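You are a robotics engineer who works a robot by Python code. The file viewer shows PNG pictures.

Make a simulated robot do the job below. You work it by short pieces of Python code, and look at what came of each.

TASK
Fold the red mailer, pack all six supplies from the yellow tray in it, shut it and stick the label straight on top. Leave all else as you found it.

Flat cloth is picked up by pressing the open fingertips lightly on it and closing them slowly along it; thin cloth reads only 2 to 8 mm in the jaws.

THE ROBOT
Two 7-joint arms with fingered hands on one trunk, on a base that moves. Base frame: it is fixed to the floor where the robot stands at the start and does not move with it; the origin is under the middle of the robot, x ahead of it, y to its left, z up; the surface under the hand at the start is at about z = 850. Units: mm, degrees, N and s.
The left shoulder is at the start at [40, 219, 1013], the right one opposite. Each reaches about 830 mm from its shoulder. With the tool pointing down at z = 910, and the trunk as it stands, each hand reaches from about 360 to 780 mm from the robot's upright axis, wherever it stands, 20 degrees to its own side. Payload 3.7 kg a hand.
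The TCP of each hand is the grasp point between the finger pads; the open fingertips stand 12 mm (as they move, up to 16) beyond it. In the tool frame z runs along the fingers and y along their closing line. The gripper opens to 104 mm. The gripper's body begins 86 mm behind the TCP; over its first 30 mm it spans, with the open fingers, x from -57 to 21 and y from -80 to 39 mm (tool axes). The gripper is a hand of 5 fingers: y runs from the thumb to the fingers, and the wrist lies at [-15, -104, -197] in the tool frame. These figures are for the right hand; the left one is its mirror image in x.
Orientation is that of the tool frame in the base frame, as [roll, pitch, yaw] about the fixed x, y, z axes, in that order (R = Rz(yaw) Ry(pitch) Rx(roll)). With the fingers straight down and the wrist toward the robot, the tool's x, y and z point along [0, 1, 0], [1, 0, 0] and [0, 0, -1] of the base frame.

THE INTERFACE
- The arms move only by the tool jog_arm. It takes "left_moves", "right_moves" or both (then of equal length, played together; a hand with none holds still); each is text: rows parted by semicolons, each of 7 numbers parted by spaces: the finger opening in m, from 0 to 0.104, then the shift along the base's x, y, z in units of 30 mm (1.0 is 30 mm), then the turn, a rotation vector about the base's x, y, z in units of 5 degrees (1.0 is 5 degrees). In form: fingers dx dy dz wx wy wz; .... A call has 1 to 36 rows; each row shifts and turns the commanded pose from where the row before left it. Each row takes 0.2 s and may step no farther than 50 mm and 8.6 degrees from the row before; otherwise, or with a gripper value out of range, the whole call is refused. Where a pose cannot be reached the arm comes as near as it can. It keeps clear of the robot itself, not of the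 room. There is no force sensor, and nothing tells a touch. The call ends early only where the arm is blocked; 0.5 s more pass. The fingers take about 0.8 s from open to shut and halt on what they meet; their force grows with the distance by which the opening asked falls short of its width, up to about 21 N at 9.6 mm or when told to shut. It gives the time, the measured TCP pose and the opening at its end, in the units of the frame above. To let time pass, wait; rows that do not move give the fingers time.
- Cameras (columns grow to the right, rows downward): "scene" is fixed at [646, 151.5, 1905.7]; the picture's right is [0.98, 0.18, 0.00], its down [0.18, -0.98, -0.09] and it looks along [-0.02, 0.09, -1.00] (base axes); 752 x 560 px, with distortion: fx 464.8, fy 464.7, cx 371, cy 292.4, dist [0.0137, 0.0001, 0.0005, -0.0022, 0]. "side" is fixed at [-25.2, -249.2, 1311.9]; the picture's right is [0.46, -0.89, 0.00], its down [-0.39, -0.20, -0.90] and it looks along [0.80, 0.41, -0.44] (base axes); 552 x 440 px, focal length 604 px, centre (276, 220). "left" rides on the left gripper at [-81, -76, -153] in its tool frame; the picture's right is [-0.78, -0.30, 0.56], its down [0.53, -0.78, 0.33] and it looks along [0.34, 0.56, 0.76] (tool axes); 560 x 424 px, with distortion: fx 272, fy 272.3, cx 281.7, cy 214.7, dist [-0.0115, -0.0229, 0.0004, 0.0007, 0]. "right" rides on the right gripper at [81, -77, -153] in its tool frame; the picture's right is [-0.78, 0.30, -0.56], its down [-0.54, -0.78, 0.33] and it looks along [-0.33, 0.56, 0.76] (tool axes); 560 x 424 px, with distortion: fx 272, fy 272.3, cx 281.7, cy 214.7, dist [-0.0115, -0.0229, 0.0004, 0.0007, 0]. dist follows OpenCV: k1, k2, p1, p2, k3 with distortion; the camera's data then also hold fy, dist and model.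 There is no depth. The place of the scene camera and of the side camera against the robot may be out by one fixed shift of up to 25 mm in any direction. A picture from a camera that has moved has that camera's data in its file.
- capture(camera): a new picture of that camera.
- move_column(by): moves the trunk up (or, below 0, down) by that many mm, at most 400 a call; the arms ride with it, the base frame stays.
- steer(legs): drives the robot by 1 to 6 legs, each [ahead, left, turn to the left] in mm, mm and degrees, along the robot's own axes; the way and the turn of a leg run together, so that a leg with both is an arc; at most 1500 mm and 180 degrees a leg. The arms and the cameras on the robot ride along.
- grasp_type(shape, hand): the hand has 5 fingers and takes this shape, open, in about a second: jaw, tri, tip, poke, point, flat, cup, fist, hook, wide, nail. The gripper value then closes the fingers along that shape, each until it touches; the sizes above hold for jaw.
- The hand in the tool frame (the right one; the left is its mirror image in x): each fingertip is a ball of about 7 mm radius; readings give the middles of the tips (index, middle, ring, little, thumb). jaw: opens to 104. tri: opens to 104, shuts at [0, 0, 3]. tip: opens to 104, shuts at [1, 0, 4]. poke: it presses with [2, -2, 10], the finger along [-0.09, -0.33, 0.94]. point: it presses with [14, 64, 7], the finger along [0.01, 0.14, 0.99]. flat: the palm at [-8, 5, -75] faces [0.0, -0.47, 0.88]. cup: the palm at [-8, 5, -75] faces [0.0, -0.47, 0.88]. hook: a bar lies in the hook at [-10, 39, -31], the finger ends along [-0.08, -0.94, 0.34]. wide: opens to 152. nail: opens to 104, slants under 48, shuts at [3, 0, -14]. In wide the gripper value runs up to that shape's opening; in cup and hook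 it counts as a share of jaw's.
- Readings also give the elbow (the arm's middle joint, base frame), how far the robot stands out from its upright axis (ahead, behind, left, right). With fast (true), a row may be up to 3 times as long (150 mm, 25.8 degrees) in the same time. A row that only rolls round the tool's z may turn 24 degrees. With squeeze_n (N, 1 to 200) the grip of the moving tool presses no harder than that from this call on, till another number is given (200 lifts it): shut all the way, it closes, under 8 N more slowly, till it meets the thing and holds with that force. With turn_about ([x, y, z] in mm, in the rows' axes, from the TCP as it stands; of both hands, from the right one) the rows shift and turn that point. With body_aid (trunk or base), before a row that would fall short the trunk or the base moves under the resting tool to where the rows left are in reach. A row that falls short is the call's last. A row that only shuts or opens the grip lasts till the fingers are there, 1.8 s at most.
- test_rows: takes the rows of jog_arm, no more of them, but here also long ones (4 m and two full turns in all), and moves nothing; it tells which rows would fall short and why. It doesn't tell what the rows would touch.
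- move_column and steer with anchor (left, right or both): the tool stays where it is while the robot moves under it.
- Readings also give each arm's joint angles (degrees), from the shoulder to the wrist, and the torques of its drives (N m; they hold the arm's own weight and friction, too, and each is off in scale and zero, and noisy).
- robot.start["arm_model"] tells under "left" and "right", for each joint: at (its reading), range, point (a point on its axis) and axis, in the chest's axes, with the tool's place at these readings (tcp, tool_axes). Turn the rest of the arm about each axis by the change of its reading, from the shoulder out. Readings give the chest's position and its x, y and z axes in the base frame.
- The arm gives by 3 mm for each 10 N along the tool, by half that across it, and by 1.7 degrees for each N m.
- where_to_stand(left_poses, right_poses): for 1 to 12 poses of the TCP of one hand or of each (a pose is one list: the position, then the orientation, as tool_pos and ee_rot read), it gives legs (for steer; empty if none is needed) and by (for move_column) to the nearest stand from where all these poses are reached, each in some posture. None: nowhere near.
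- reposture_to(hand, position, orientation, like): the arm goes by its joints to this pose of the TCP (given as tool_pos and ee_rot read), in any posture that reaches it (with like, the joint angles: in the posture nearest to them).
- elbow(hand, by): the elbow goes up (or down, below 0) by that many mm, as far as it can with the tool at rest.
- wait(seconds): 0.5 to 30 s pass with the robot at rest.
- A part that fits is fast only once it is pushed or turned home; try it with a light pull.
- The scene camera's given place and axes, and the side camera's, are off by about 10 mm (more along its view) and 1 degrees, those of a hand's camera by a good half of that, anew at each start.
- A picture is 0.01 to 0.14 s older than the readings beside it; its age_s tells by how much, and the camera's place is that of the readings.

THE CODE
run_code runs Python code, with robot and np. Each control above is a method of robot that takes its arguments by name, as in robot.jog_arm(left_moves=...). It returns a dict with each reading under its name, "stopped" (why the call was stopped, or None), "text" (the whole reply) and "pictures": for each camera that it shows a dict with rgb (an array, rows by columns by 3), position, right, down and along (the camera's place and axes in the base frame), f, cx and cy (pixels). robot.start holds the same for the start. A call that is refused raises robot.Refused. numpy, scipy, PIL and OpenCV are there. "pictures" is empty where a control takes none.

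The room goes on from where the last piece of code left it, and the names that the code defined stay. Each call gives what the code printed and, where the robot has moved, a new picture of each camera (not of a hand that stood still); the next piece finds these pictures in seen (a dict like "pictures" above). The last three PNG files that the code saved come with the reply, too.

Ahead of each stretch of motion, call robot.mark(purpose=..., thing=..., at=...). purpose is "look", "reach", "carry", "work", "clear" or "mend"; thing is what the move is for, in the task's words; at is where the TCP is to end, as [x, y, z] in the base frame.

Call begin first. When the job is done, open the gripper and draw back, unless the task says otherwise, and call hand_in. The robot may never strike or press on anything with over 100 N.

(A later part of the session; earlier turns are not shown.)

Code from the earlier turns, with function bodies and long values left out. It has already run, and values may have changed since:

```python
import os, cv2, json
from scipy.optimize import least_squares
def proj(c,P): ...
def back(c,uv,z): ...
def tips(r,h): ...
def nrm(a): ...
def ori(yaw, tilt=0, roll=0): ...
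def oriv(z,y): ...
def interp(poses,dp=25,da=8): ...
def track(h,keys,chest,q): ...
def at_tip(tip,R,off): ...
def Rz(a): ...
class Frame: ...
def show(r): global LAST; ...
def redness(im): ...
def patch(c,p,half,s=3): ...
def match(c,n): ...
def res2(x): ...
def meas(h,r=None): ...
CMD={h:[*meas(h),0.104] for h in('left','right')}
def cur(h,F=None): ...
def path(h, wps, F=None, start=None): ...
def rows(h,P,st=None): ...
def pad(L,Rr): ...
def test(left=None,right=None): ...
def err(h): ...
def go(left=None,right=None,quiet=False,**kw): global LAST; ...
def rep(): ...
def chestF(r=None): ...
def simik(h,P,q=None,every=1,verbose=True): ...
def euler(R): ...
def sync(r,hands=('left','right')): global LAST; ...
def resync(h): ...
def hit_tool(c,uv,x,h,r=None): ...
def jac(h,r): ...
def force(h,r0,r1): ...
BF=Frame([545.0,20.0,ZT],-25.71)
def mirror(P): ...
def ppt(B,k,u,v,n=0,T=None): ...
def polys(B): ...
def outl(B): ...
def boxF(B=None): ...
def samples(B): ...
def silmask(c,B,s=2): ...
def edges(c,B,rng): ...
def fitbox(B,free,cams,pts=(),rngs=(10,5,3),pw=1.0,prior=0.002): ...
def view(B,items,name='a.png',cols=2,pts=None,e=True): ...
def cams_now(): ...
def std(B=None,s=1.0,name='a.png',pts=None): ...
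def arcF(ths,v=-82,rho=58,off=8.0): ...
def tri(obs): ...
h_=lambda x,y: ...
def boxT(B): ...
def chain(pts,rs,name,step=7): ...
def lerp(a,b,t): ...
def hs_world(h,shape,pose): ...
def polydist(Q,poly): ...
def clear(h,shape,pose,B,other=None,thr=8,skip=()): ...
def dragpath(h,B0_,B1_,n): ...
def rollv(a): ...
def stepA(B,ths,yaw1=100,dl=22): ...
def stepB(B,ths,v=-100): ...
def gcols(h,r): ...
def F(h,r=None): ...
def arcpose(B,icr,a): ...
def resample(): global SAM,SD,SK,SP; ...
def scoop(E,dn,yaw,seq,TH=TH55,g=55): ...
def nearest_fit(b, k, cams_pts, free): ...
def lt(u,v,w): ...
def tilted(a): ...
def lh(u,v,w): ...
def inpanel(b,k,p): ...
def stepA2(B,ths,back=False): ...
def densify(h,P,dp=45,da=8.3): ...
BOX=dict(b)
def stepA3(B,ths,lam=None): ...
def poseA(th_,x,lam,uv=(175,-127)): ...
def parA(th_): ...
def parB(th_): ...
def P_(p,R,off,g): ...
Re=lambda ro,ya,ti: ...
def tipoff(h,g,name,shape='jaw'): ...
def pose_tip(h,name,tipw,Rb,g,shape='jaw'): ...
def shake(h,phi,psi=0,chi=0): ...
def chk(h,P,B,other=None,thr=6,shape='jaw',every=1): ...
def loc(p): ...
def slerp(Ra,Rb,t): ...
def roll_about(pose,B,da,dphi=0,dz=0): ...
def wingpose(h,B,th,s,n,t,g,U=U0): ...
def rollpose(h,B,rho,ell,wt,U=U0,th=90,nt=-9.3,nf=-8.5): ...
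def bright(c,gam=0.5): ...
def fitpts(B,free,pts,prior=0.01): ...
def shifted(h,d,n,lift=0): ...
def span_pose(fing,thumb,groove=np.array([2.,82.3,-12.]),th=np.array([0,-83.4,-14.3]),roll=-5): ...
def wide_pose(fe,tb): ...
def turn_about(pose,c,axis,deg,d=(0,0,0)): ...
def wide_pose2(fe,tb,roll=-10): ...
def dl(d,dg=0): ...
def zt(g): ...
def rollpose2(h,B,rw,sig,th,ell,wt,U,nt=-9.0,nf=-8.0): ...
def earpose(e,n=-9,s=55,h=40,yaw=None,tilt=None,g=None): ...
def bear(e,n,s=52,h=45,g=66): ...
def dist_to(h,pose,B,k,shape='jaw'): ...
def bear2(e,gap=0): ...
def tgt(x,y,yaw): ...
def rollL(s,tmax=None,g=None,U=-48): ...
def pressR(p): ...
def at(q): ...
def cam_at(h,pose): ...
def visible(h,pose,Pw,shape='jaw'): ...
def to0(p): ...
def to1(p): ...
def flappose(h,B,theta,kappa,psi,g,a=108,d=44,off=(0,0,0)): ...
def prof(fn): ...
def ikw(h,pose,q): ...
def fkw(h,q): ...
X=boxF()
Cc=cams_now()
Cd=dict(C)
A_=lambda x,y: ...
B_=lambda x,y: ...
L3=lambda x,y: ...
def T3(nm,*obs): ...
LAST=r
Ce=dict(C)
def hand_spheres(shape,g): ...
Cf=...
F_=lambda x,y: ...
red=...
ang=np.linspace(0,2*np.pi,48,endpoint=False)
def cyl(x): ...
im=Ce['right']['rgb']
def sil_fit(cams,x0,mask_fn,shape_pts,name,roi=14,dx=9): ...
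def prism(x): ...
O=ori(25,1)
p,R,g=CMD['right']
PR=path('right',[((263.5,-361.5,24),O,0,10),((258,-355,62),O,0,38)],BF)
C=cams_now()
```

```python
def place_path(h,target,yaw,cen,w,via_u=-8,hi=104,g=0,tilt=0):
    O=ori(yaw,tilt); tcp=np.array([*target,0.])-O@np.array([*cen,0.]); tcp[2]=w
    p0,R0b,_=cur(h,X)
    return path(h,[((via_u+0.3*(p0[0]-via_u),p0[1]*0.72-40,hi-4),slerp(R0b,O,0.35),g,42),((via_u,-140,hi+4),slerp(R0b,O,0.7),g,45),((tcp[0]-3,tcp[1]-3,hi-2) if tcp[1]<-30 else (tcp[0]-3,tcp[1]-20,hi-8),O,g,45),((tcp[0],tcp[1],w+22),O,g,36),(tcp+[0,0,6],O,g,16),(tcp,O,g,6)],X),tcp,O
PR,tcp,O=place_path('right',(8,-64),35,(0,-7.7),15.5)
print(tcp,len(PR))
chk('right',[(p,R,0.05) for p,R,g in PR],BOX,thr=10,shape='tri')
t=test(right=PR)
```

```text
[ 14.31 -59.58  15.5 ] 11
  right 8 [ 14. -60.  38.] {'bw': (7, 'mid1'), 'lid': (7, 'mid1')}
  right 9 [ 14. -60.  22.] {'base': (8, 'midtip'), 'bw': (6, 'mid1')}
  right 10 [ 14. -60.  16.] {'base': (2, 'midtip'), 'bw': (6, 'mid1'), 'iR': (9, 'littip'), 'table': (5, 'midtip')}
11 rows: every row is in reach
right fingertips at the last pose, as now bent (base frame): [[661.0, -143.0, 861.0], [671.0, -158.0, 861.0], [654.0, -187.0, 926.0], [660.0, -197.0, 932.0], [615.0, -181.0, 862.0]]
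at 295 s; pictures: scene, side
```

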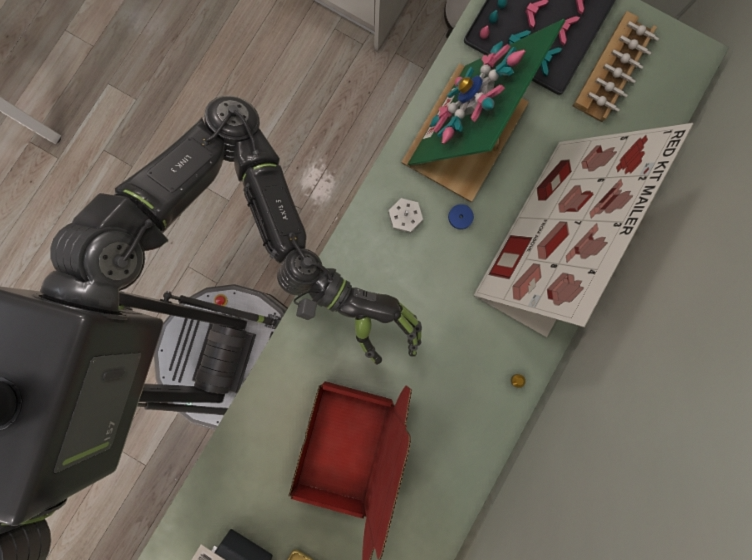

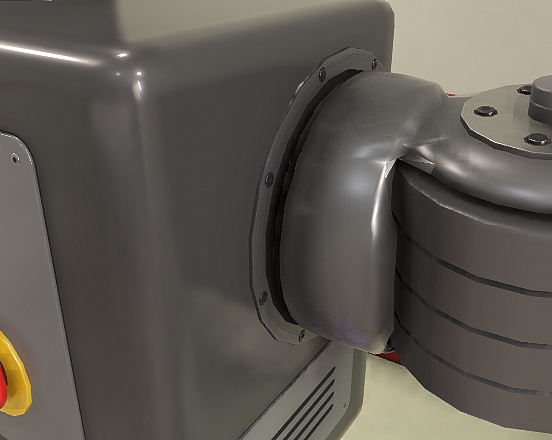

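```python
PR,tcp,O=place_path('right',(6,-64),35,(0,-7.7),15.0)
robot.mark(purpose='carry',thing='red buttons tin',at=[float(v) for v in PR[-1][0]])
r=go(right=PR,quiet=True); print(X.l(LAST['right_tool_pos']).round(1),X.l(tips(LAST,'right'))[[0,1,4]].round(1),F('right'))
p,R,g=CMD['right']
robot.mark(purpose='clear',thing='red buttons tin',at=[float(v) for v in p+[0,0,85]])
r=go(right=[(p,R,0.068)],quiet=True)
def back_path(h,target,yaw,g,hov=55,g0=68,via_u=-8,tilt=0):
    p0,R0b,_=cur(h,X); tb=X.l(BF.w([*target,hov])); Ob=X.R.T@BF.R@ori(yaw,tilt)
    up=path(h,[(p0+[0,0,14],R0b,g0,14),(np.array([p0[0]-3,p0[1]-2,102]),R0b,g0,40)],X)
    mid=np.array([via_u+0.35*(tb[0]-via_u),-245,104])
    return up,path(h,[((via_u,-150,108),slerp(R0b,Ob,0.3),g,46),(mid,slerp(R0b,Ob,0.65),g,48),(tb+[-6,8,32],Ob,g,46),(tb,Ob,g,40)],X,start=loc(up[-1]))
up,P2=back_path('right',(263,-443),-18,68)
chk('right',up+P2,BOX,thr=6,shape='tri')
t=test(right=up+P2)
if 'every row' in t:
    robot.mark(purpose='reach',thing='teal sequins box',at=[float(v) for v in P2[-1][0]])
    r=go(right=up+P2)
    C=cams_now(); Ch=dict(C)
    view(None,[(C['right'],(120,60,430,424),3),(C['scene'],(270,360,430,540),5.5)],'c90.png',cols=2,e=False)
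```

```text
[ 15.2 -55.7  14.9] [[ 27.2 -36.6  10.9]
 [ 38.3 -50.8  11.4]
 [-15.3 -77.7  11.8]] [  3.5   7.3 -11.6]
15 rows: every row is in reach
right fingertips at the last pose, as now bent (base frame): [[628.0, -515.0, 900.0], [620.0, -531.0, 900.0], [569.0, -505.0, 961.0], [561.0, -513.0, 967.0], [562.0, -464.0, 901.0]]
t 302.8
left tcp [ 96.1 154.8 222. ] err [-0.1 -0.5 -1.2] [0.  0.1 0.1] g 49.0 q [ 29.  65. -41. 129.   7. -42. 126.]
right tcp [ 264.4 -442.    53.3] err [ 1.4  1.  -1.7] [0.5 0.2 0.1] g 70.0 q [  94.   73. -119.  109.   42.  -62.   94.]
at 303 s; pictures: scene, right, side, c90.png
```

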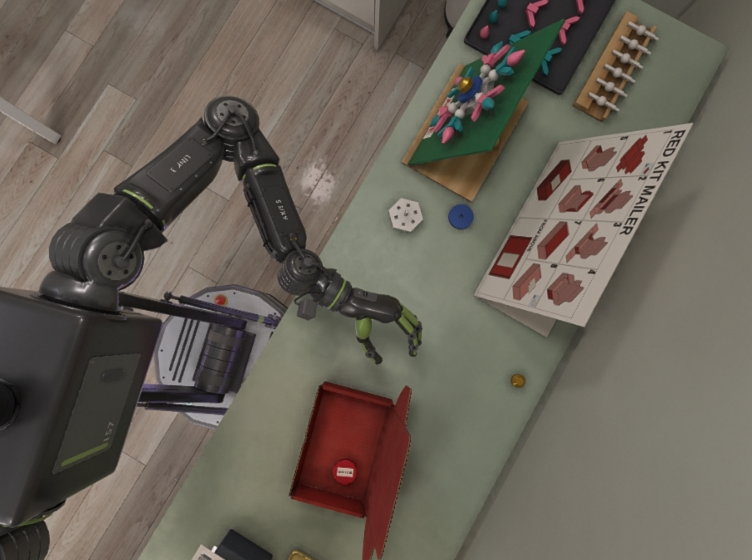

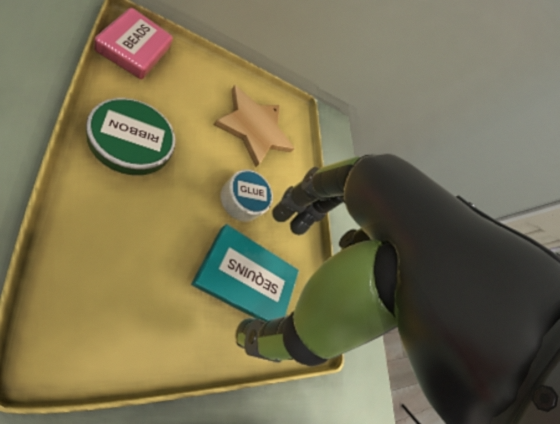

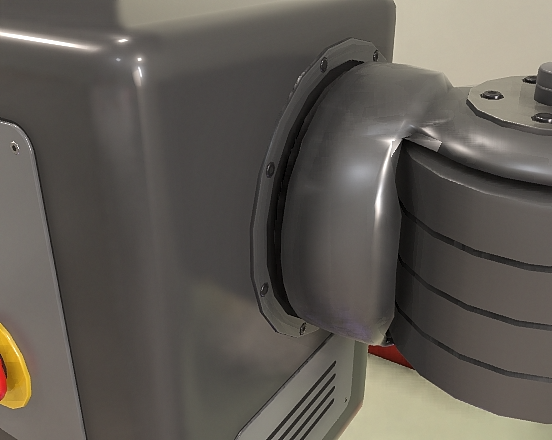

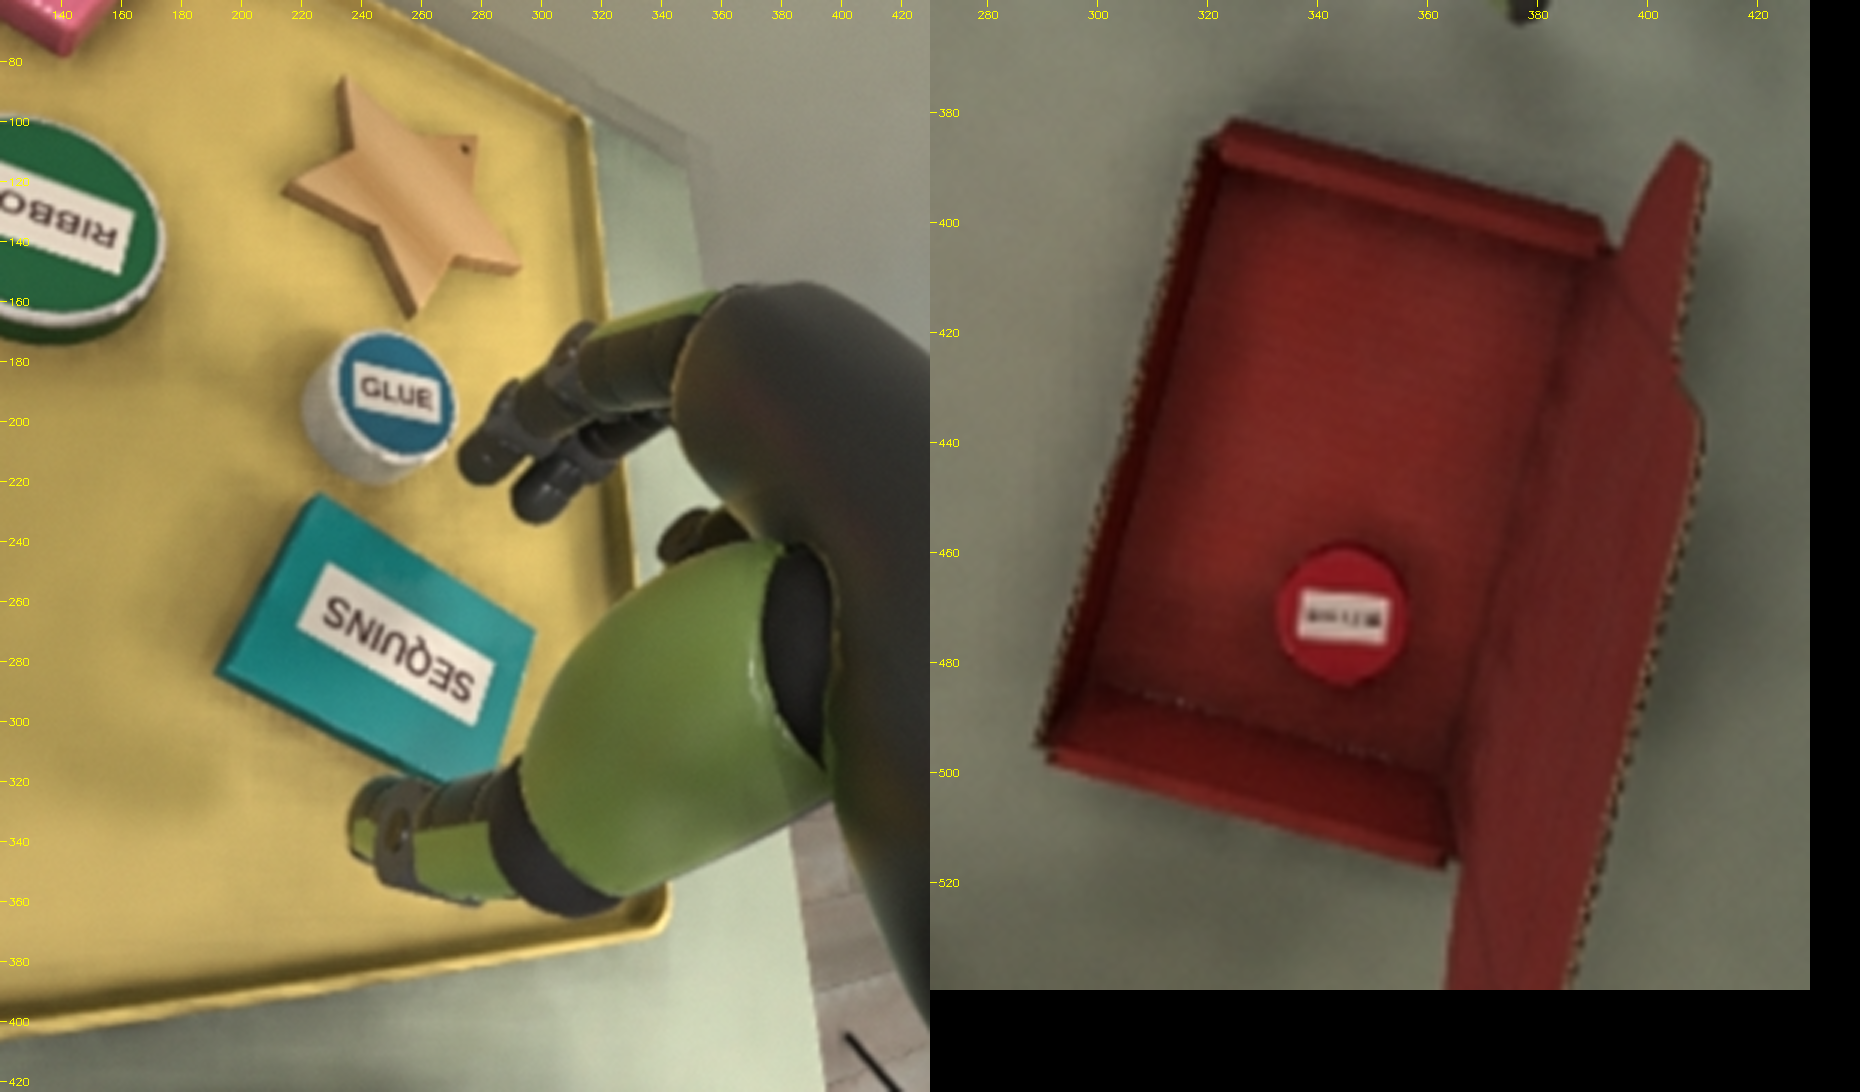

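```python
view(None,[(Ch['right'],(75,0,335,230),6.5)],'c91.png',cols=1,e=False)
print('red in box',X.l(back(C['scene'],[(344.6,471.3)],850+18)).round(1))
```

```text
red in box [[ 18.2 -55.6  18. ]]
at 303 s; pictures: c91.png
```

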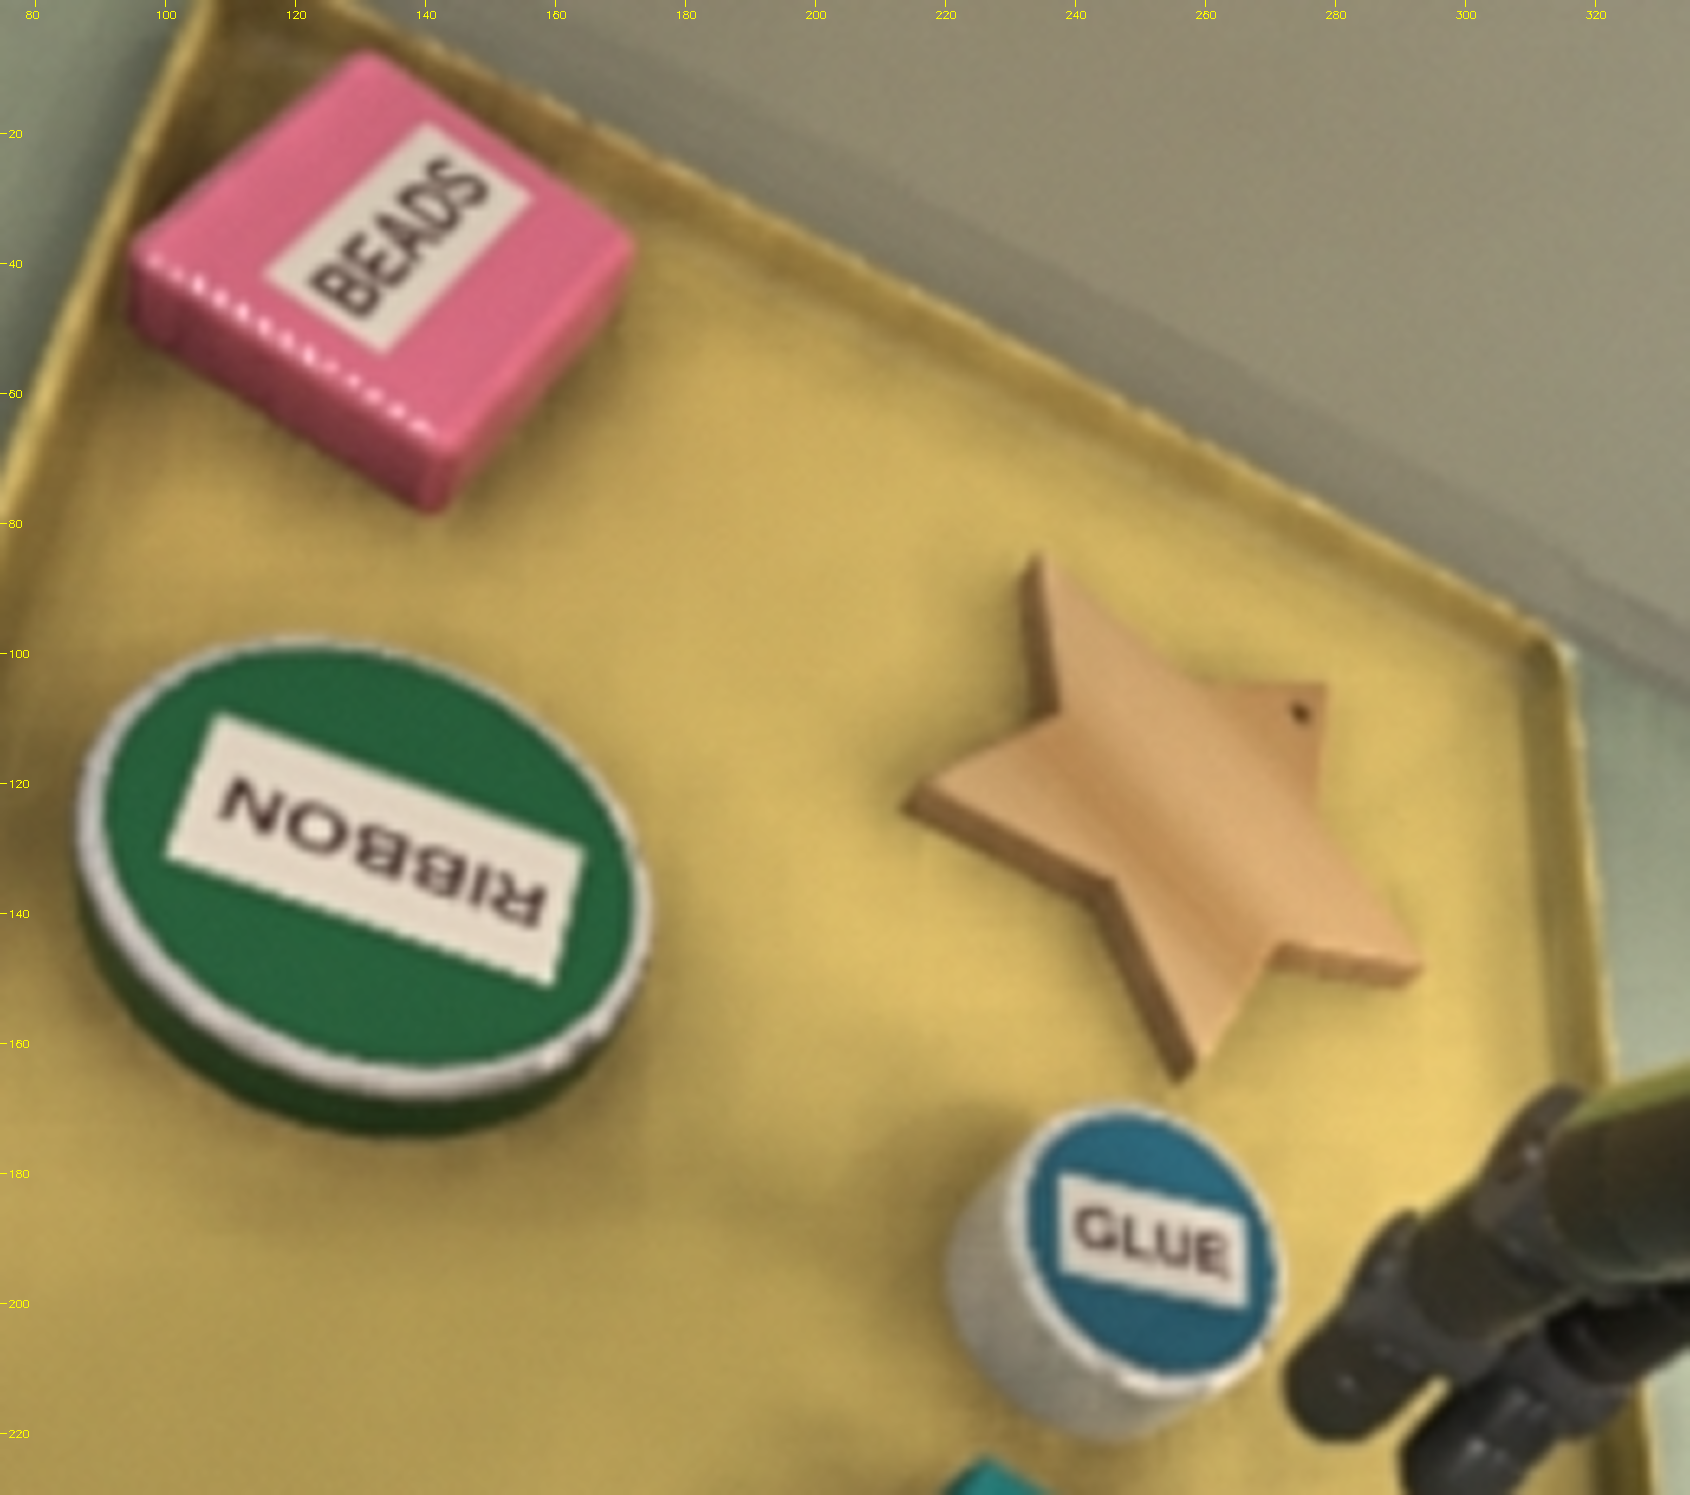

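```python
H_=lambda x,y:(Ch['right'],np.array([75+(x+.5)/6.5-.5,(y+.5)/6.5-.5]))
H3=lambda x,y:(Ch['right'],np.array([120+(x+.5)/3-.5,60+(y+.5)/3-.5]))
grn=np.array([T3('grn',A_(*a),B_(*b),H_(*c)) for a,b,c in zip([(260,402),(396,495),(372,553),(226,462)],[(1325,350),(1485,443),(1485,502),(1312,402)],[(216,712),(586,848),(553,988),(165,857)])]); print(grn.mean(0))
pl_=np.array([T3('pinkl',A_(*a),B_(*b),H_(*c)) for a,b,c in zip([(402,135),(437,172),(358,246),(318,203)],[(1348,50),(1400,92),(1350,178),(1293,133)],[(428,122),(533,197),(382,356),(263,273)])]); print(pl_.mean(0))
tl_=np.array([T3('teall',A_(*a),B_(*b),H3(*c)) for a,b,c in zip([(500,900),(652,1075),(612,1132),(452,950)],[(1712,840),(1908,1003),(1890,1052),(1690,885)],[(327,562),(495,662),(476,727),(296,630)])]); print(tl_.mean(0))
T3('star1',A_(645,388),B_(1673,322),H_(1040,550));T3('star2',A_(556,493),B_(1625,443),H_(925,778));T3('star3',A_(778,487),B_(1838,415),H_(1328,684));T3('star4',B_(1908,595),H_(1424,966),L3(522,325))
T3('jar',B_(1776,680),L3(578,470),H_(1152,1242),(Ce['right'],np.array([130+488.5/3.2-.5,70+443.5/3.2-.5])))
def bk(obs,z): return BF.l(back(obs[0],[obs[1]],850+z))[0]
for z in (12,14):
    S5=np.array([bk(H_(*q),z) for q in [(1040,550),(1328,684),(1424,966),(1198,1060),(925,778)]]); N5=np.array([bk(H_(*q),z) for q in [(1192,683),(1315,812),(1280,942),(1115,878),(1060,710)]])
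    print(z,S5[:,:2].round(1).tolist(),N5[:,:2].round(1).tolist(),S5.mean(0),N5.mean(0))
def thick(top,bot,z):
    p=bk(top,z); f=lambda t:np.linalg.norm(proj(top[0],BF.w(p-[0,0,t]))-bot[1]); ts=np.arange(0,30,.1); return round(float(ts[np.argmin([f(t) for t in ts])]),1)
print('thick star',thick(H_(925,778),H_(900,808),13),thick(H_(1115,878),H_(1092,908),13),thick(H_(1198,1060),H_(1176,1086),13),'pink',thick(H_(445,442),H_(432,516),20),'teal',thick(H3(228,662),H3(214,675),16))
for z in (18,20,22): print('pink',z,np.array([bk(H_(*q),z)[:2] for q in [(368,45),(638,240),(445,448),(130,250)]]).round(1).tolist())
for z in (9,12,15): print('rim',z,np.array([bk(H_(*q),z)[:2] for q in [(205,5),(10,470),(350,5),(800,240),(1565,640)]]).round(1).tolist())
print('floor edge',np.array([bk(H_(*q),5)[:2] for q in [(700,235),(900,330),(1515,655),(100,330),(40,500)]]).round(1).tolist())
print('table/wall',np.array([bk(H_(*q),0)[:2] for q in [(700,135),(1200,410),(1680,690)]]).round(1).tolist(),np.array([bk(H_(*q),0)[:2] for q in [(700,75),(1200,355),(1680,630)]]).round(1).tolist())
```

```text
grn [ 358.  -321.5   15.4] [1.0, 0.3, 1.4]
grn [ 360.6 -359.3   14.2] [1.0, 0.3, 1.3]
grn [ 340.2 -360.2   16.2] [0.8, 0.2, 1.2]
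grn [ 339.  -321.7   15.5] [1.1, 1.2, 2.9]
[ 349.45 -340.66   15.33]
pinkl [ 459.1 -315.2   15.3] [0.8, 0.3, 1.0]
pinkl [ 458.4 -328.7   13.8] [1.3, 0.5, 1.9]
pinkl [ 418.8 -321.3   13.4] [0.9, 0.3, 1.4]
pinkl [ 421.5 -307.3   13.9] [0.7, 0.2, 0.9]
[ 439.45 -318.1    14.11]
teall [ 284.  -423.    12.9] [0.5, 0.4, 1.6]
teall [ 267.3 -475.6   12.5] [1.0, 0.3, 1.0]
teall [ 249.5 -469.8   13.5] [1.0, 0.2, 1.3]
teall [ 265.4 -416.4   15.3] [0.8, 0.3, 2.2]
[ 266.53 -446.21   13.52]
star1 [ 449.7 -407.     9.1] [0.6, 0.1, 0.9]
star2 [ 399.9 -397.5    6.5] [0.9, 0.2, 1.2]
star3 [ 446.8 -454.4   15. ] [0.9, 0.4, 2.2]
star4 [ 404.  -479.7   12.1] [1.0, 0.6, 0.5]
jar [ 328.8 -430.5   26.6] [1.7, 0.8, 1.3, 1.9]
12 [[446.8, -407.0], [452.5, -458.8], [404.8, -480.5], [369.3, -442.3], [395.4, -397.2]] [[437.0, -434.4], [424.3, -458.2], [396.1, -453.9], [393.6, -426.2], [418.5, -414.2]] [ 413.75 -437.17   12.  ] [ 413.9 -437.4   12. ]
14 [[444.4, -406.4], [450.0, -457.6], [402.8, -479.1], [367.8, -441.4], [393.5, -396.7]] [[434.6, -433.5], [422.1, -457.1], [394.2, -452.8], [391.8, -425.4], [416.4, -413.5]] [ 411.68 -436.24   14.  ] [ 411.84 -436.46   14.  ]
thick star 7.6 7.6 7.1 pink 12.2 teal 12.0
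pink 18 [[463.6, -306.7], [455.3, -343.6], [404.9, -332.5], [411.6, -296.5]]
pink 20 [[460.9, -307.2], [452.7, -343.6], [402.8, -332.7], [409.5, -297.1]]
pink 22 [[458.2, -307.7], [450.1, -343.7], [400.8, -332.9], [407.4, -297.7]]
rim 9 [[467.2, -286.6], [383.0, -294.5], [481.4, -300.4], [485.5, -363.2], [501.8, -512.8]]
rim 12 [[463.3, -287.6], [380.5, -295.4], [477.2, -301.2], [481.3, -363.0], [497.4, -510.2]]
rim 15 [[459.4, -288.6], [377.9, -296.3], [473.1, -302.0], [477.2, -362.8], [492.9, -507.6]]
floor edge [[480.1, -350.3], [484.5, -380.9], [495.3, -503.7], [411.3, -294.1], [384.2, -297.2]]
table/wall [[508.2, -345.5], [515.2, -434.8], [522.0, -552.7]] [[521.6, -342.5], [529.4, -433.3], [540.5, -553.4]]
at 303 s; pictures: none, as the robot has not moved
```

```python
CMD['right'][0]=CMD['right'][0]+BF.R@np.array([1.3,2.0,-0.5])
q=np.array([bk(H3(*c),17) for c in [(327,562),(495,662),(476,727),(296,630)]]); tc=q.mean(0); d=(q[0]+q[1]-q[2]-q[3]); ty=np.degrees(np.arctan2(d[1],d[0])); d2=q[0]+q[3]-q[1]-q[2]; print(tc,ty,np.degrees(np.arctan2(d2[1],d2[0]))-90)
print(np.array([bk(H3(*c),17) for c in [(320,493),(536,632),(228,662)]]).round(1))
def pick(h,c,yaw,w,g,thing,tilt=0.5,lift=(-5,6,48),sq=10):
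    O=ori(yaw,tilt)
    PR=path(h,[((c[0],c[1],w+14),O,g,28),((c[0],c[1],w),O,g,8)],BF)
    robot.mark(purpose='reach',thing=thing,at=[float(v) for v in PR[-1][0]])
    go(right=PR,quiet=True); print('down',BF.l(LAST['right_tool_pos']).round(1),BF.l(tips(LAST,h))[[0,1,4]].round(1).tolist(),F(h))
    p,R,_=CMD[h]; go(right=[(p,R,0.0)],squeeze_n=sq,quiet=True); print('shut',LAST['right_grip_width'],BF.l(tips(LAST,h))[[0,1,4]].round(1).tolist(),F(h))
    PR=path(h,[((c[0],c[1],w+10),O,0,10),(np.array([c[0],c[1],w])+lift,O,0,40)],BF)
    robot.mark(purpose='carry',thing=thing,at=[float(v) for v in X.w([0,0,20])])
    go(right=PR,quiet=True); print('up',LAST['right_grip_width'],LAST['right_fingertips'],err(h)[0].round(1))
pick('right',(tc[0]-0.5,tc[1]),-18,16.5,68,'teal sequins box')
C=cams_now()
view(None,[(C['right'],(120,90,430,424),3)],'c92.png',cols=1,e=False)
```

```text
[ 265.93 -445.52   17.  ] -16.245054269841013 -17.374517763768992
[[ 299.8 -418.3   17. ]
 [ 277.  -486.9   17. ]
 [ 255.4 -403.1   17. ]]
down [ 266.7 -444.8   16.2] [[308.2, -449.8, 12.5], [303.0, -465.7, 12.8], [226.7, -432.0, 13.4]] [ 5.2 -0.5 -6.4]
shut 46.4 [[294.7, -444.2, 12.8], [290.3, -462.0, 13.2], [231.3, -433.2, 13.1]] [ 6.7  0.2 -8. ]
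up 42.8 [[8.7, 25.7, 4.4], [-9.3, 25.3, 4.0], [-25.4, -7.1, -63.3], [-36.4, -7.0, -69.3], [-0.4, -33.8, 3.2]] [ 0.5 -0.3  0.1]
at 306 s; pictures: scene, right, side, c92.png
```

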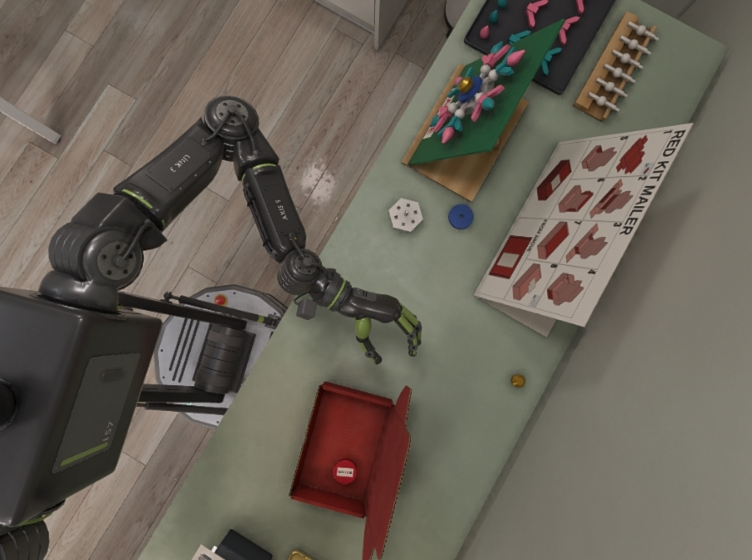

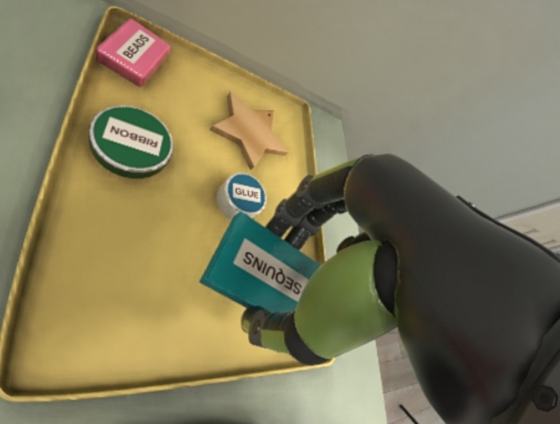

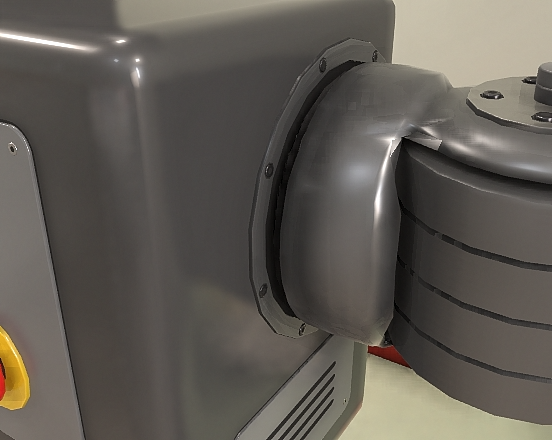

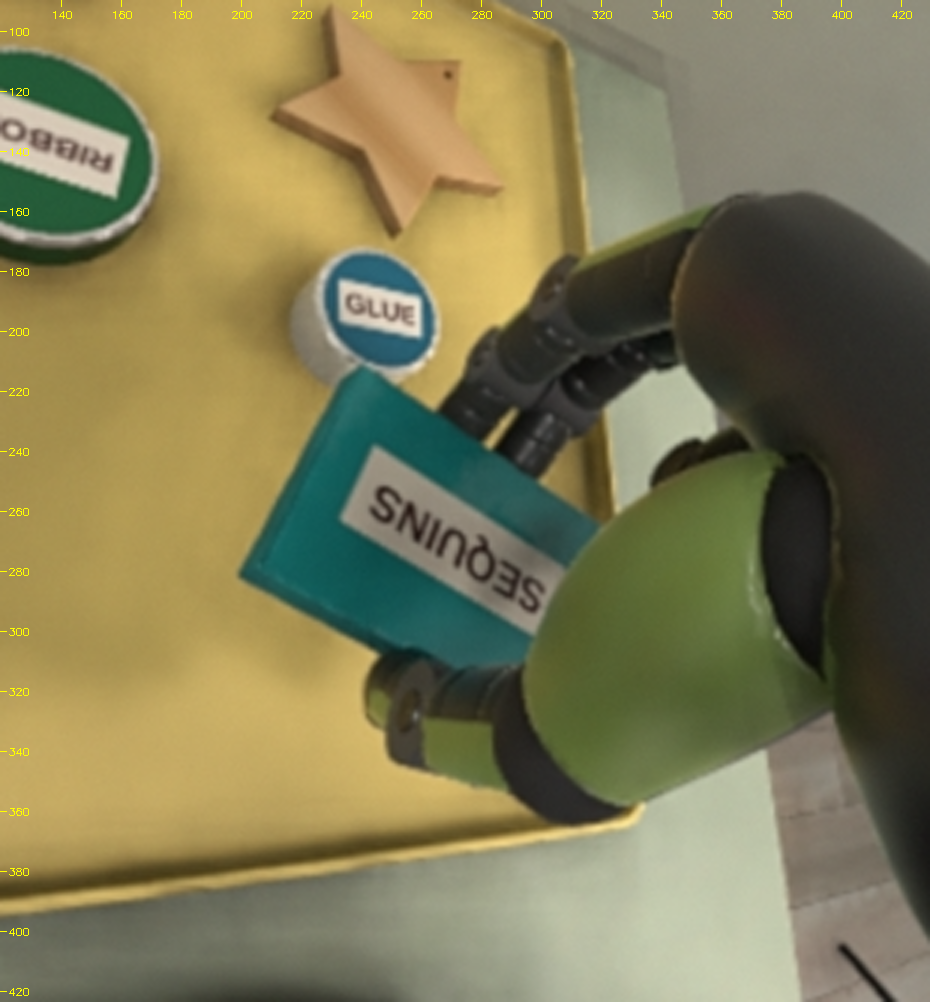

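```python
OL=('left','jaw',(*meas('left'),0.05))
def deliver(target,yaw,cen,w,gopen,thing,nxt,nyaw,ng,nthing,shape='tri',hov=55,gchk=0.05,ntilt=0,run=True):
    PR,tcp,O=place_path('right',target,yaw,cen,w)
    chk('right',[(p,R,gchk) for p,R,g in PR[:-1]]+[(PR[-1][0],PR[-1][1],gopen/1000)],BOX,other=OL,thr=7,shape=shape)
    if 'every row' not in test(right=PR) or not run: return
    robot.mark(purpose='carry',thing=thing,at=[float(v) for v in PR[-1][0]])
    go(right=PR,quiet=True); print('set',X.l(LAST['right_tool_pos']).round(1),LAST['right_grip_width'],F('right'))
    p,R,g=CMD['right']
    robot.mark(purpose='clear',thing=thing,at=[float(v) for v in p+[0,0,85]])
    go(right=[(p,R,gopen/1000)],quiet=True)
    if nxt is None: return
    up,P2=back_path('right',nxt,nyaw,ng,hov=hov,g0=gopen,tilt=ntilt)
    if 'every row' not in test(right=up+P2): return
    robot.mark(purpose='reach',thing=nthing,at=[float(v) for v in P2[-1][0]])
    go(right=up+P2)
q=np.array([bk(H_(*c),19) for c in [(216,712),(586,848),(553,988),(165,857)]]); gc=q.mean(0); print(gc, np.array([bk(H_(*c),19)[:2] for c in [(85,800),(652,915),(310,635),(430,1098)]]).round(1))
deliver((3,60),0,(0,-3),15.3,62,'teal sequins box',(gc[0]-2,gc[1]),8,76,'green ribbon tin')
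C=cams_now(); Ci=dict(C)
view(None,[(C['right'],(120,60,430,424),3),(C['scene'],(270,360,430,540),5.5)],'c93.png',cols=2,e=False)
```

```text
[ 347.12 -341.8    19.  ] [[ 339.9 -315.8]
 [ 352.3 -368.3]
 [ 369.9 -327.7]
 [ 320.6 -352.8]]
  right 15 [ 6. 60. 15.] {'base': (1, 'midtip'), 'table': (4, 'midtip')}
16 rows: every row is in reach
right fingertips at the last pose, as now bent (base frame): [[673.0, -37.0, 861.0], [671.0, -54.0, 861.0], [638.0, -68.0, 928.0], [637.0, -79.0, 934.0], [613.0, -40.0, 862.0]]
set [ 4.9 62.8 15.9] 42.4 [  4.    8.3 -12. ]
15 rows: every row is in reach
right fingertips at the last pose, as now bent (base frame): [[746.0, -441.0, 901.0], [740.0, -456.0, 901.0], [693.0, -460.0, 960.0], [689.0, -470.0, 967.0], [670.0, -426.0, 902.0]]
t 316.0
left tcp [ 96.6 154.8 222.1] err [ 0.4 -0.5 -1.1] [-0.1 -0.1 -0.1] g 49.0 q [ 30.  66. -41. 129.   8. -43. 126.]
right tcp [ 345.6 -341.9   55.3] err [ 0.5 -0.1  0.3] [-0.   0.1  0.4] g 76.6 q [  95.   56. -119.   88.   57.  -43.   65.]
at 316 s; pictures: scene, right, side, c93.png
```

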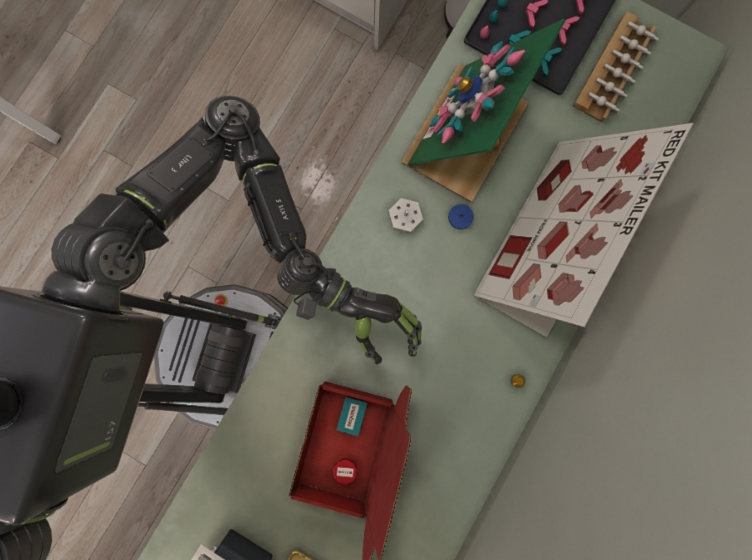

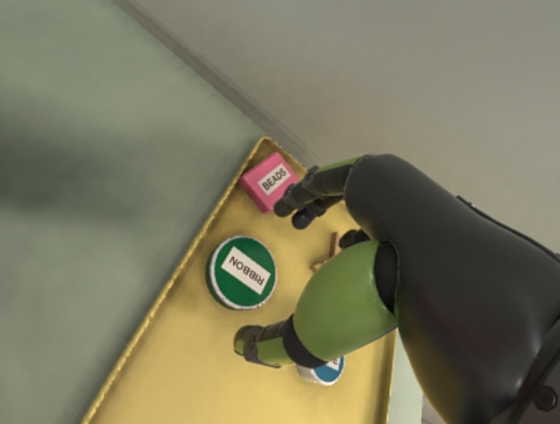

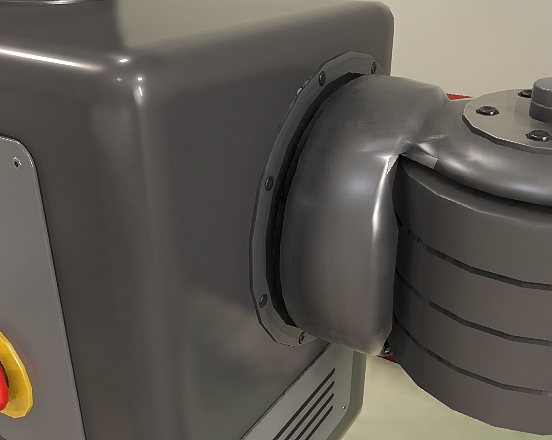

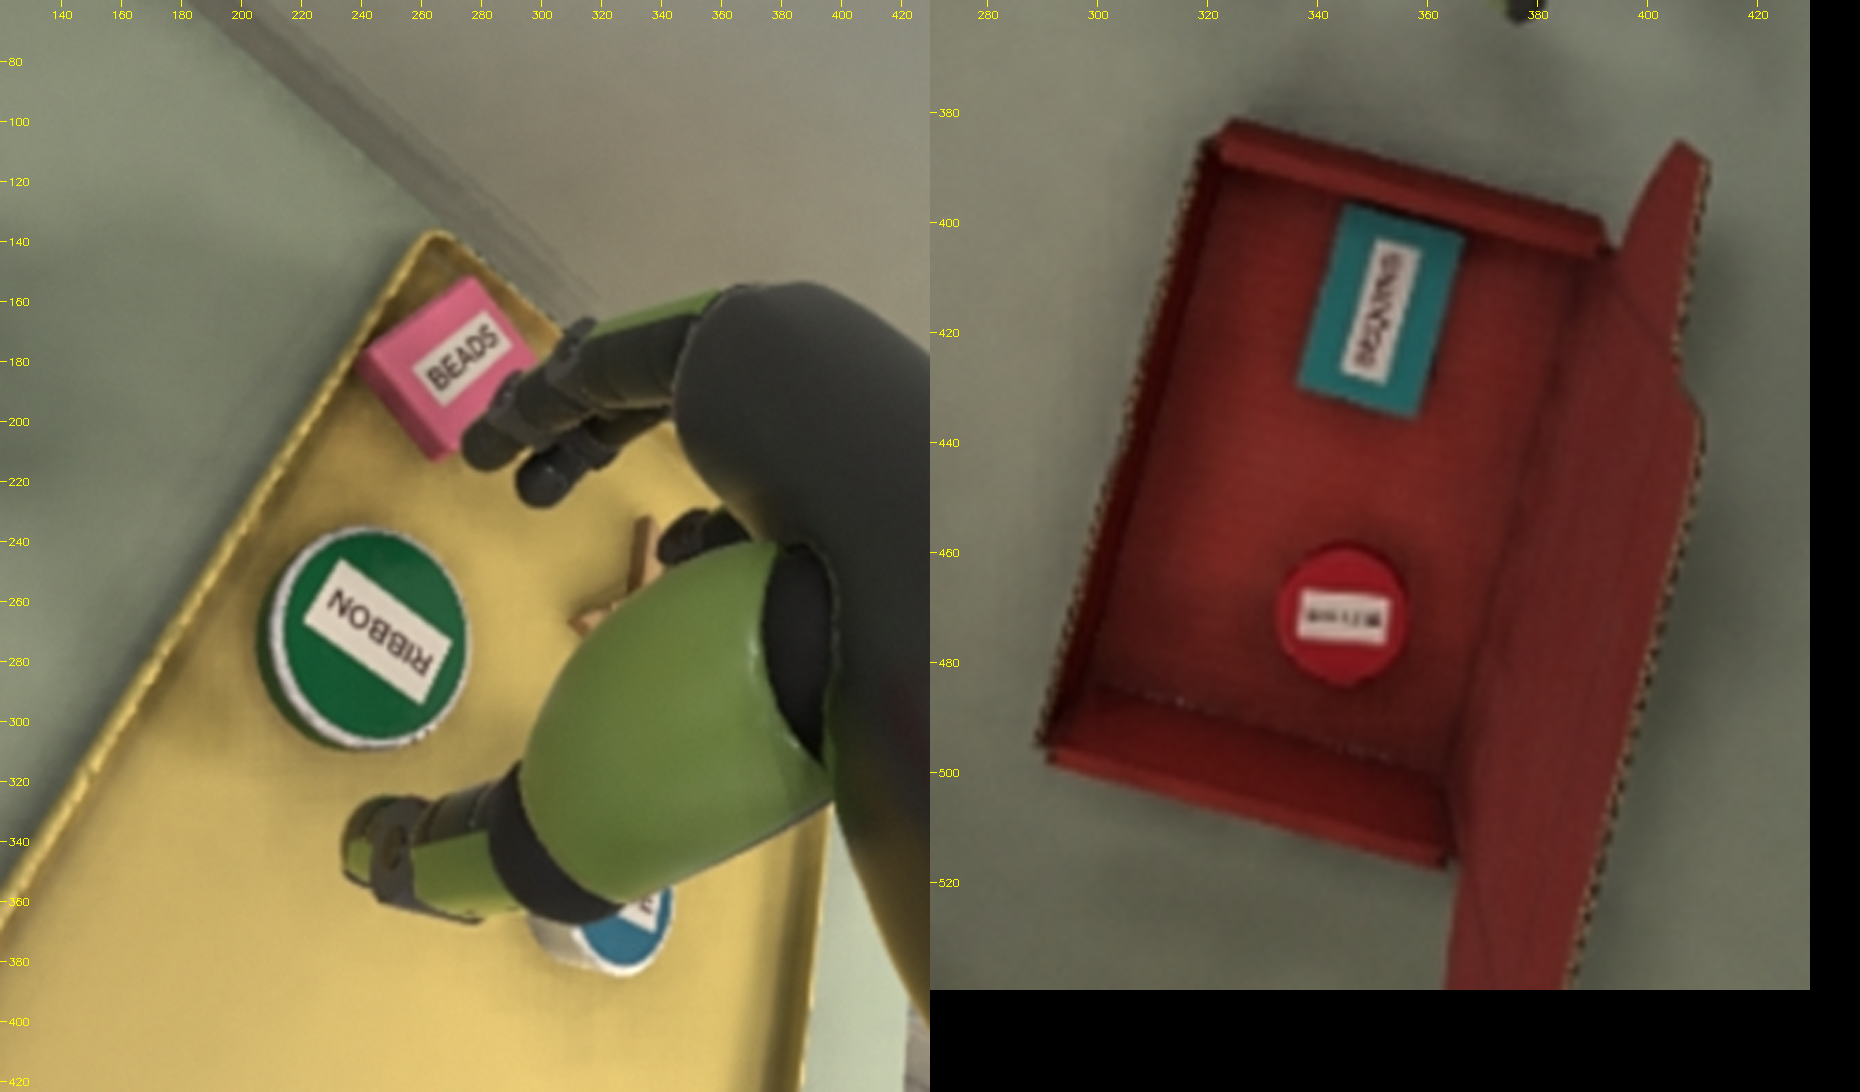

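```python
S5=lambda x,y:(Ci['scene'],np.array([270+(x-930+.5)/5.5-.5,360+(y+.5)/5.5-.5]))
bkX=lambda o,z:X.l(back(o[0],[o[1]],850+z))[0]
print('teal in box',np.array([bkX(S5(*c),15)[:2] for c in [(1345,203),(1466,237),(1416,419),(1296,385)]]).round(1).tolist(),'red',bkX(S5(1342,615),17).round(1))
I3=lambda x,y:(Ci['right'],np.array([120+(x+.5)/3-.5,60+(y+.5)/3-.5]))
def circ(P):
    A=np.c_[2*P[:,:2],np.ones(len(P))]; s=np.linalg.lstsq(A,(P[:,:2]**2).sum(1),rcond=None)[0]; return s[:2],np.sqrt(s[2]+s[0]**2+s[1]**2)
c_,r_=circ(np.array([bk(I3(*c),19) for c in [(272,650),(470,645),(362,527),(378,749),(437,560),(445,718),(296,560),(300,715)]])); print('green',c_,r_)
print('pink',np.array([bk(I3(*c),18)[:2] for c in [(472,276),(368,345)]]).round(1).tolist(),np.array([bk(I3(*c),18)[:2] for c in [(486,311),(510,345),(446,407),(413,373)]]).mean(0).round(1))
pick('right',(c_[0]-2,c_[1]+0.5),8,16.5,74,'green ribbon tin')
C=cams_now()
view(None,[(C['right'],(120,90,430,424),3)],'c94.png',cols=1,e=False)
```

```text
teal in box [[-23.2, 99.4], [27.7, 98.8], [26.8, 24.3], [-23.3, 25.0]] red [ 18.1 -56.2  17. ]
green [ 345.86 -339.93] 27.39455973869415
pink [[462.9, -305.4], [412.6, -293.7]] [ 434.8 -318.9]
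down [ 343.8 -341.2   17.6] [[386.4, -325.8, 13.7], [388.3, -342.9, 14.0], [299.2, -347.0, 14.1]] [ 14.6   4.6 -13.9]
shut 48.4 [[373.6, -327.5, 14.2], [375.0, -345.7, 14.1], [309.6, -345.7, 14.5]] [ 10.9   2.9 -12. ]
up 47.5 [[8.8, 30.1, 4.0], [-8.7, 30.2, 3.9], [-24.2, -6.2, -63.7], [-35.6, -6.5, -68.8], [0.0, -32.8, 2.4]] [ 0.1 -0.5  1.4]
at 320 s; pictures: scene, right, side, c94.png
```

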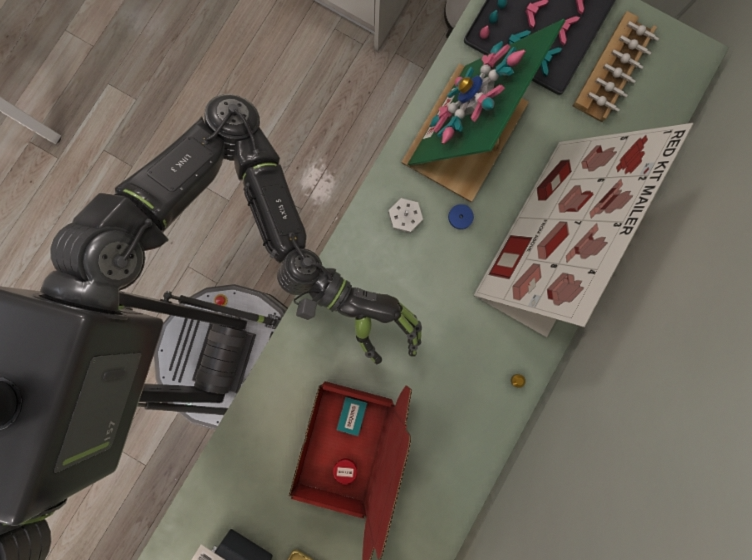

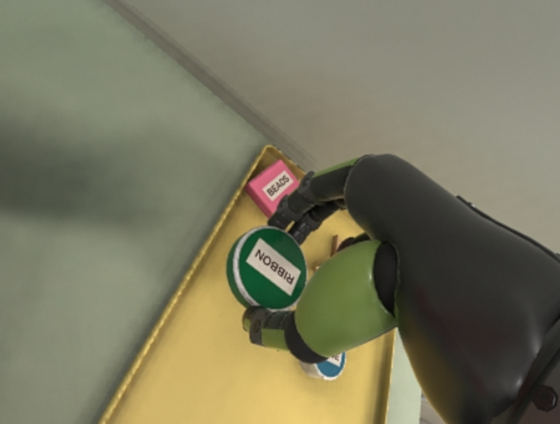

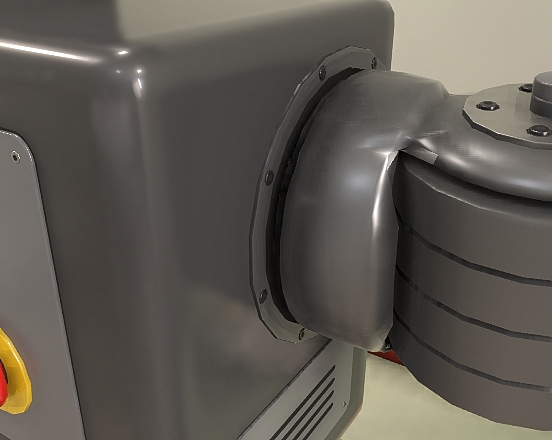

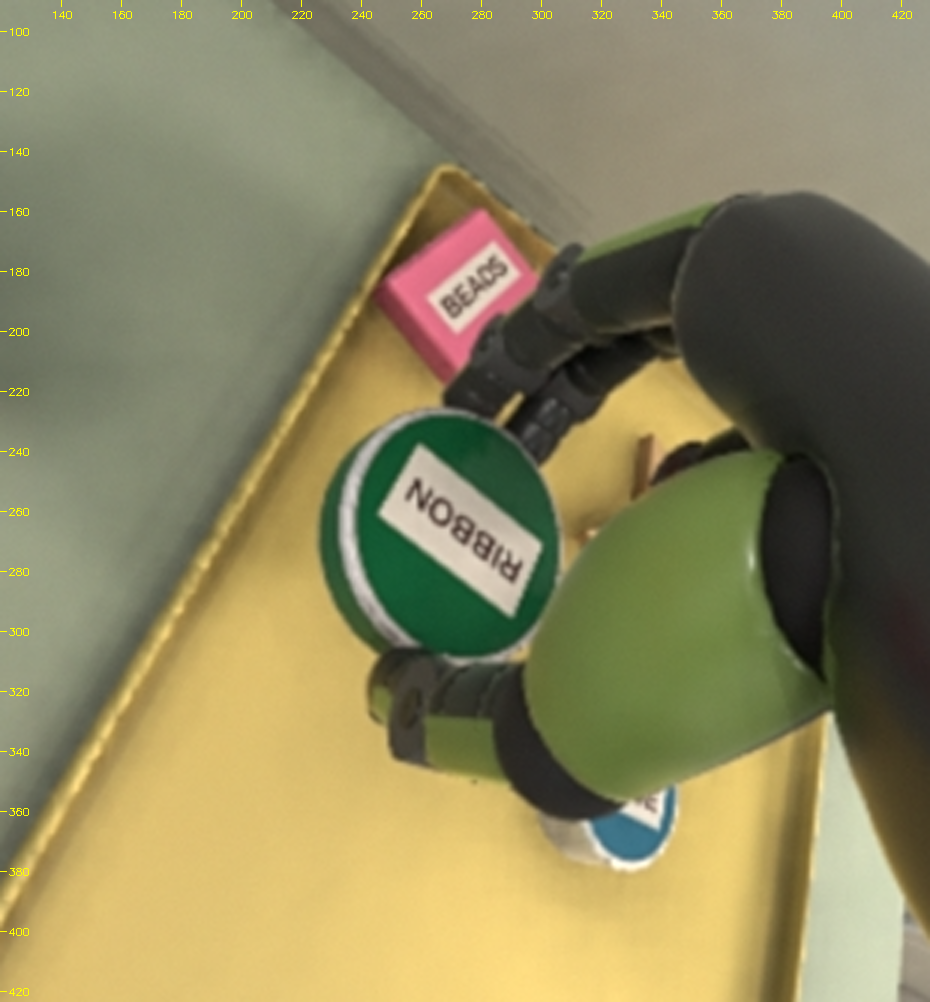

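```python
jc,jr=circ(np.array([bk(H_(*c),27) for c in [(1010,1215),(1285,1280),(1120,1102),(1175,1392),(1240,1155),(1060,1335)]])); print('jar',jc,jr)
deliver((-13,-9),0,(0,-1),16.3,68,'green ribbon tin',(jc[0]-2,jc[1]),28,54,'glue jar',hov=60,gchk=0.055)
C=cams_now(); Cj=dict(C)
view(None,[(C['right'],(120,60,430,424),3),(C['scene'],(270,360,430,540),5.5)],'c95.png',cols=2,e=False)
```

```text
jar [ 329.05 -431.8 ] 19.21202283957275
  right 12 [-12.  -9.  16.] {'base': (2, 'midtip'), 'table': (5, 'midtip')}
13 rows: every row is in reach
right fingertips at the last pose, as now bent (base frame): [[654.0, -104.0, 862.0], [652.0, -122.0, 862.0], [615.0, -134.0, 930.0], [613.0, -146.0, 935.0], [590.0, -108.0, 863.0]]
set [-11.8  -8.9  16.4] 47.3 [  4.6   5.5 -10.1]
15 rows: every row is in reach
right fingertips at the last pose, as now bent (base frame): [[693.0, -500.0, 906.0], [693.0, -518.0, 906.0], [646.0, -537.0, 966.0], [646.0, -548.0, 972.0], [610.0, -513.0, 907.0]]
t 328.5
left tcp [ 95.6 156.1 223.3] err [-0.6  0.8  0.1] [-0.1  0.1 -0.1] g 49.0 q [ 30.  65. -41. 129.   8. -42. 126.]
right tcp [ 326.8 -432.9   60. ] err [-0.3 -1.1  0. ] [0.2 0.3 0.3] g 53.6 q [  98.   70. -122.   86.   89.  -29.   10.]
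at 329 s; pictures: scene, right, side, c95.png
```

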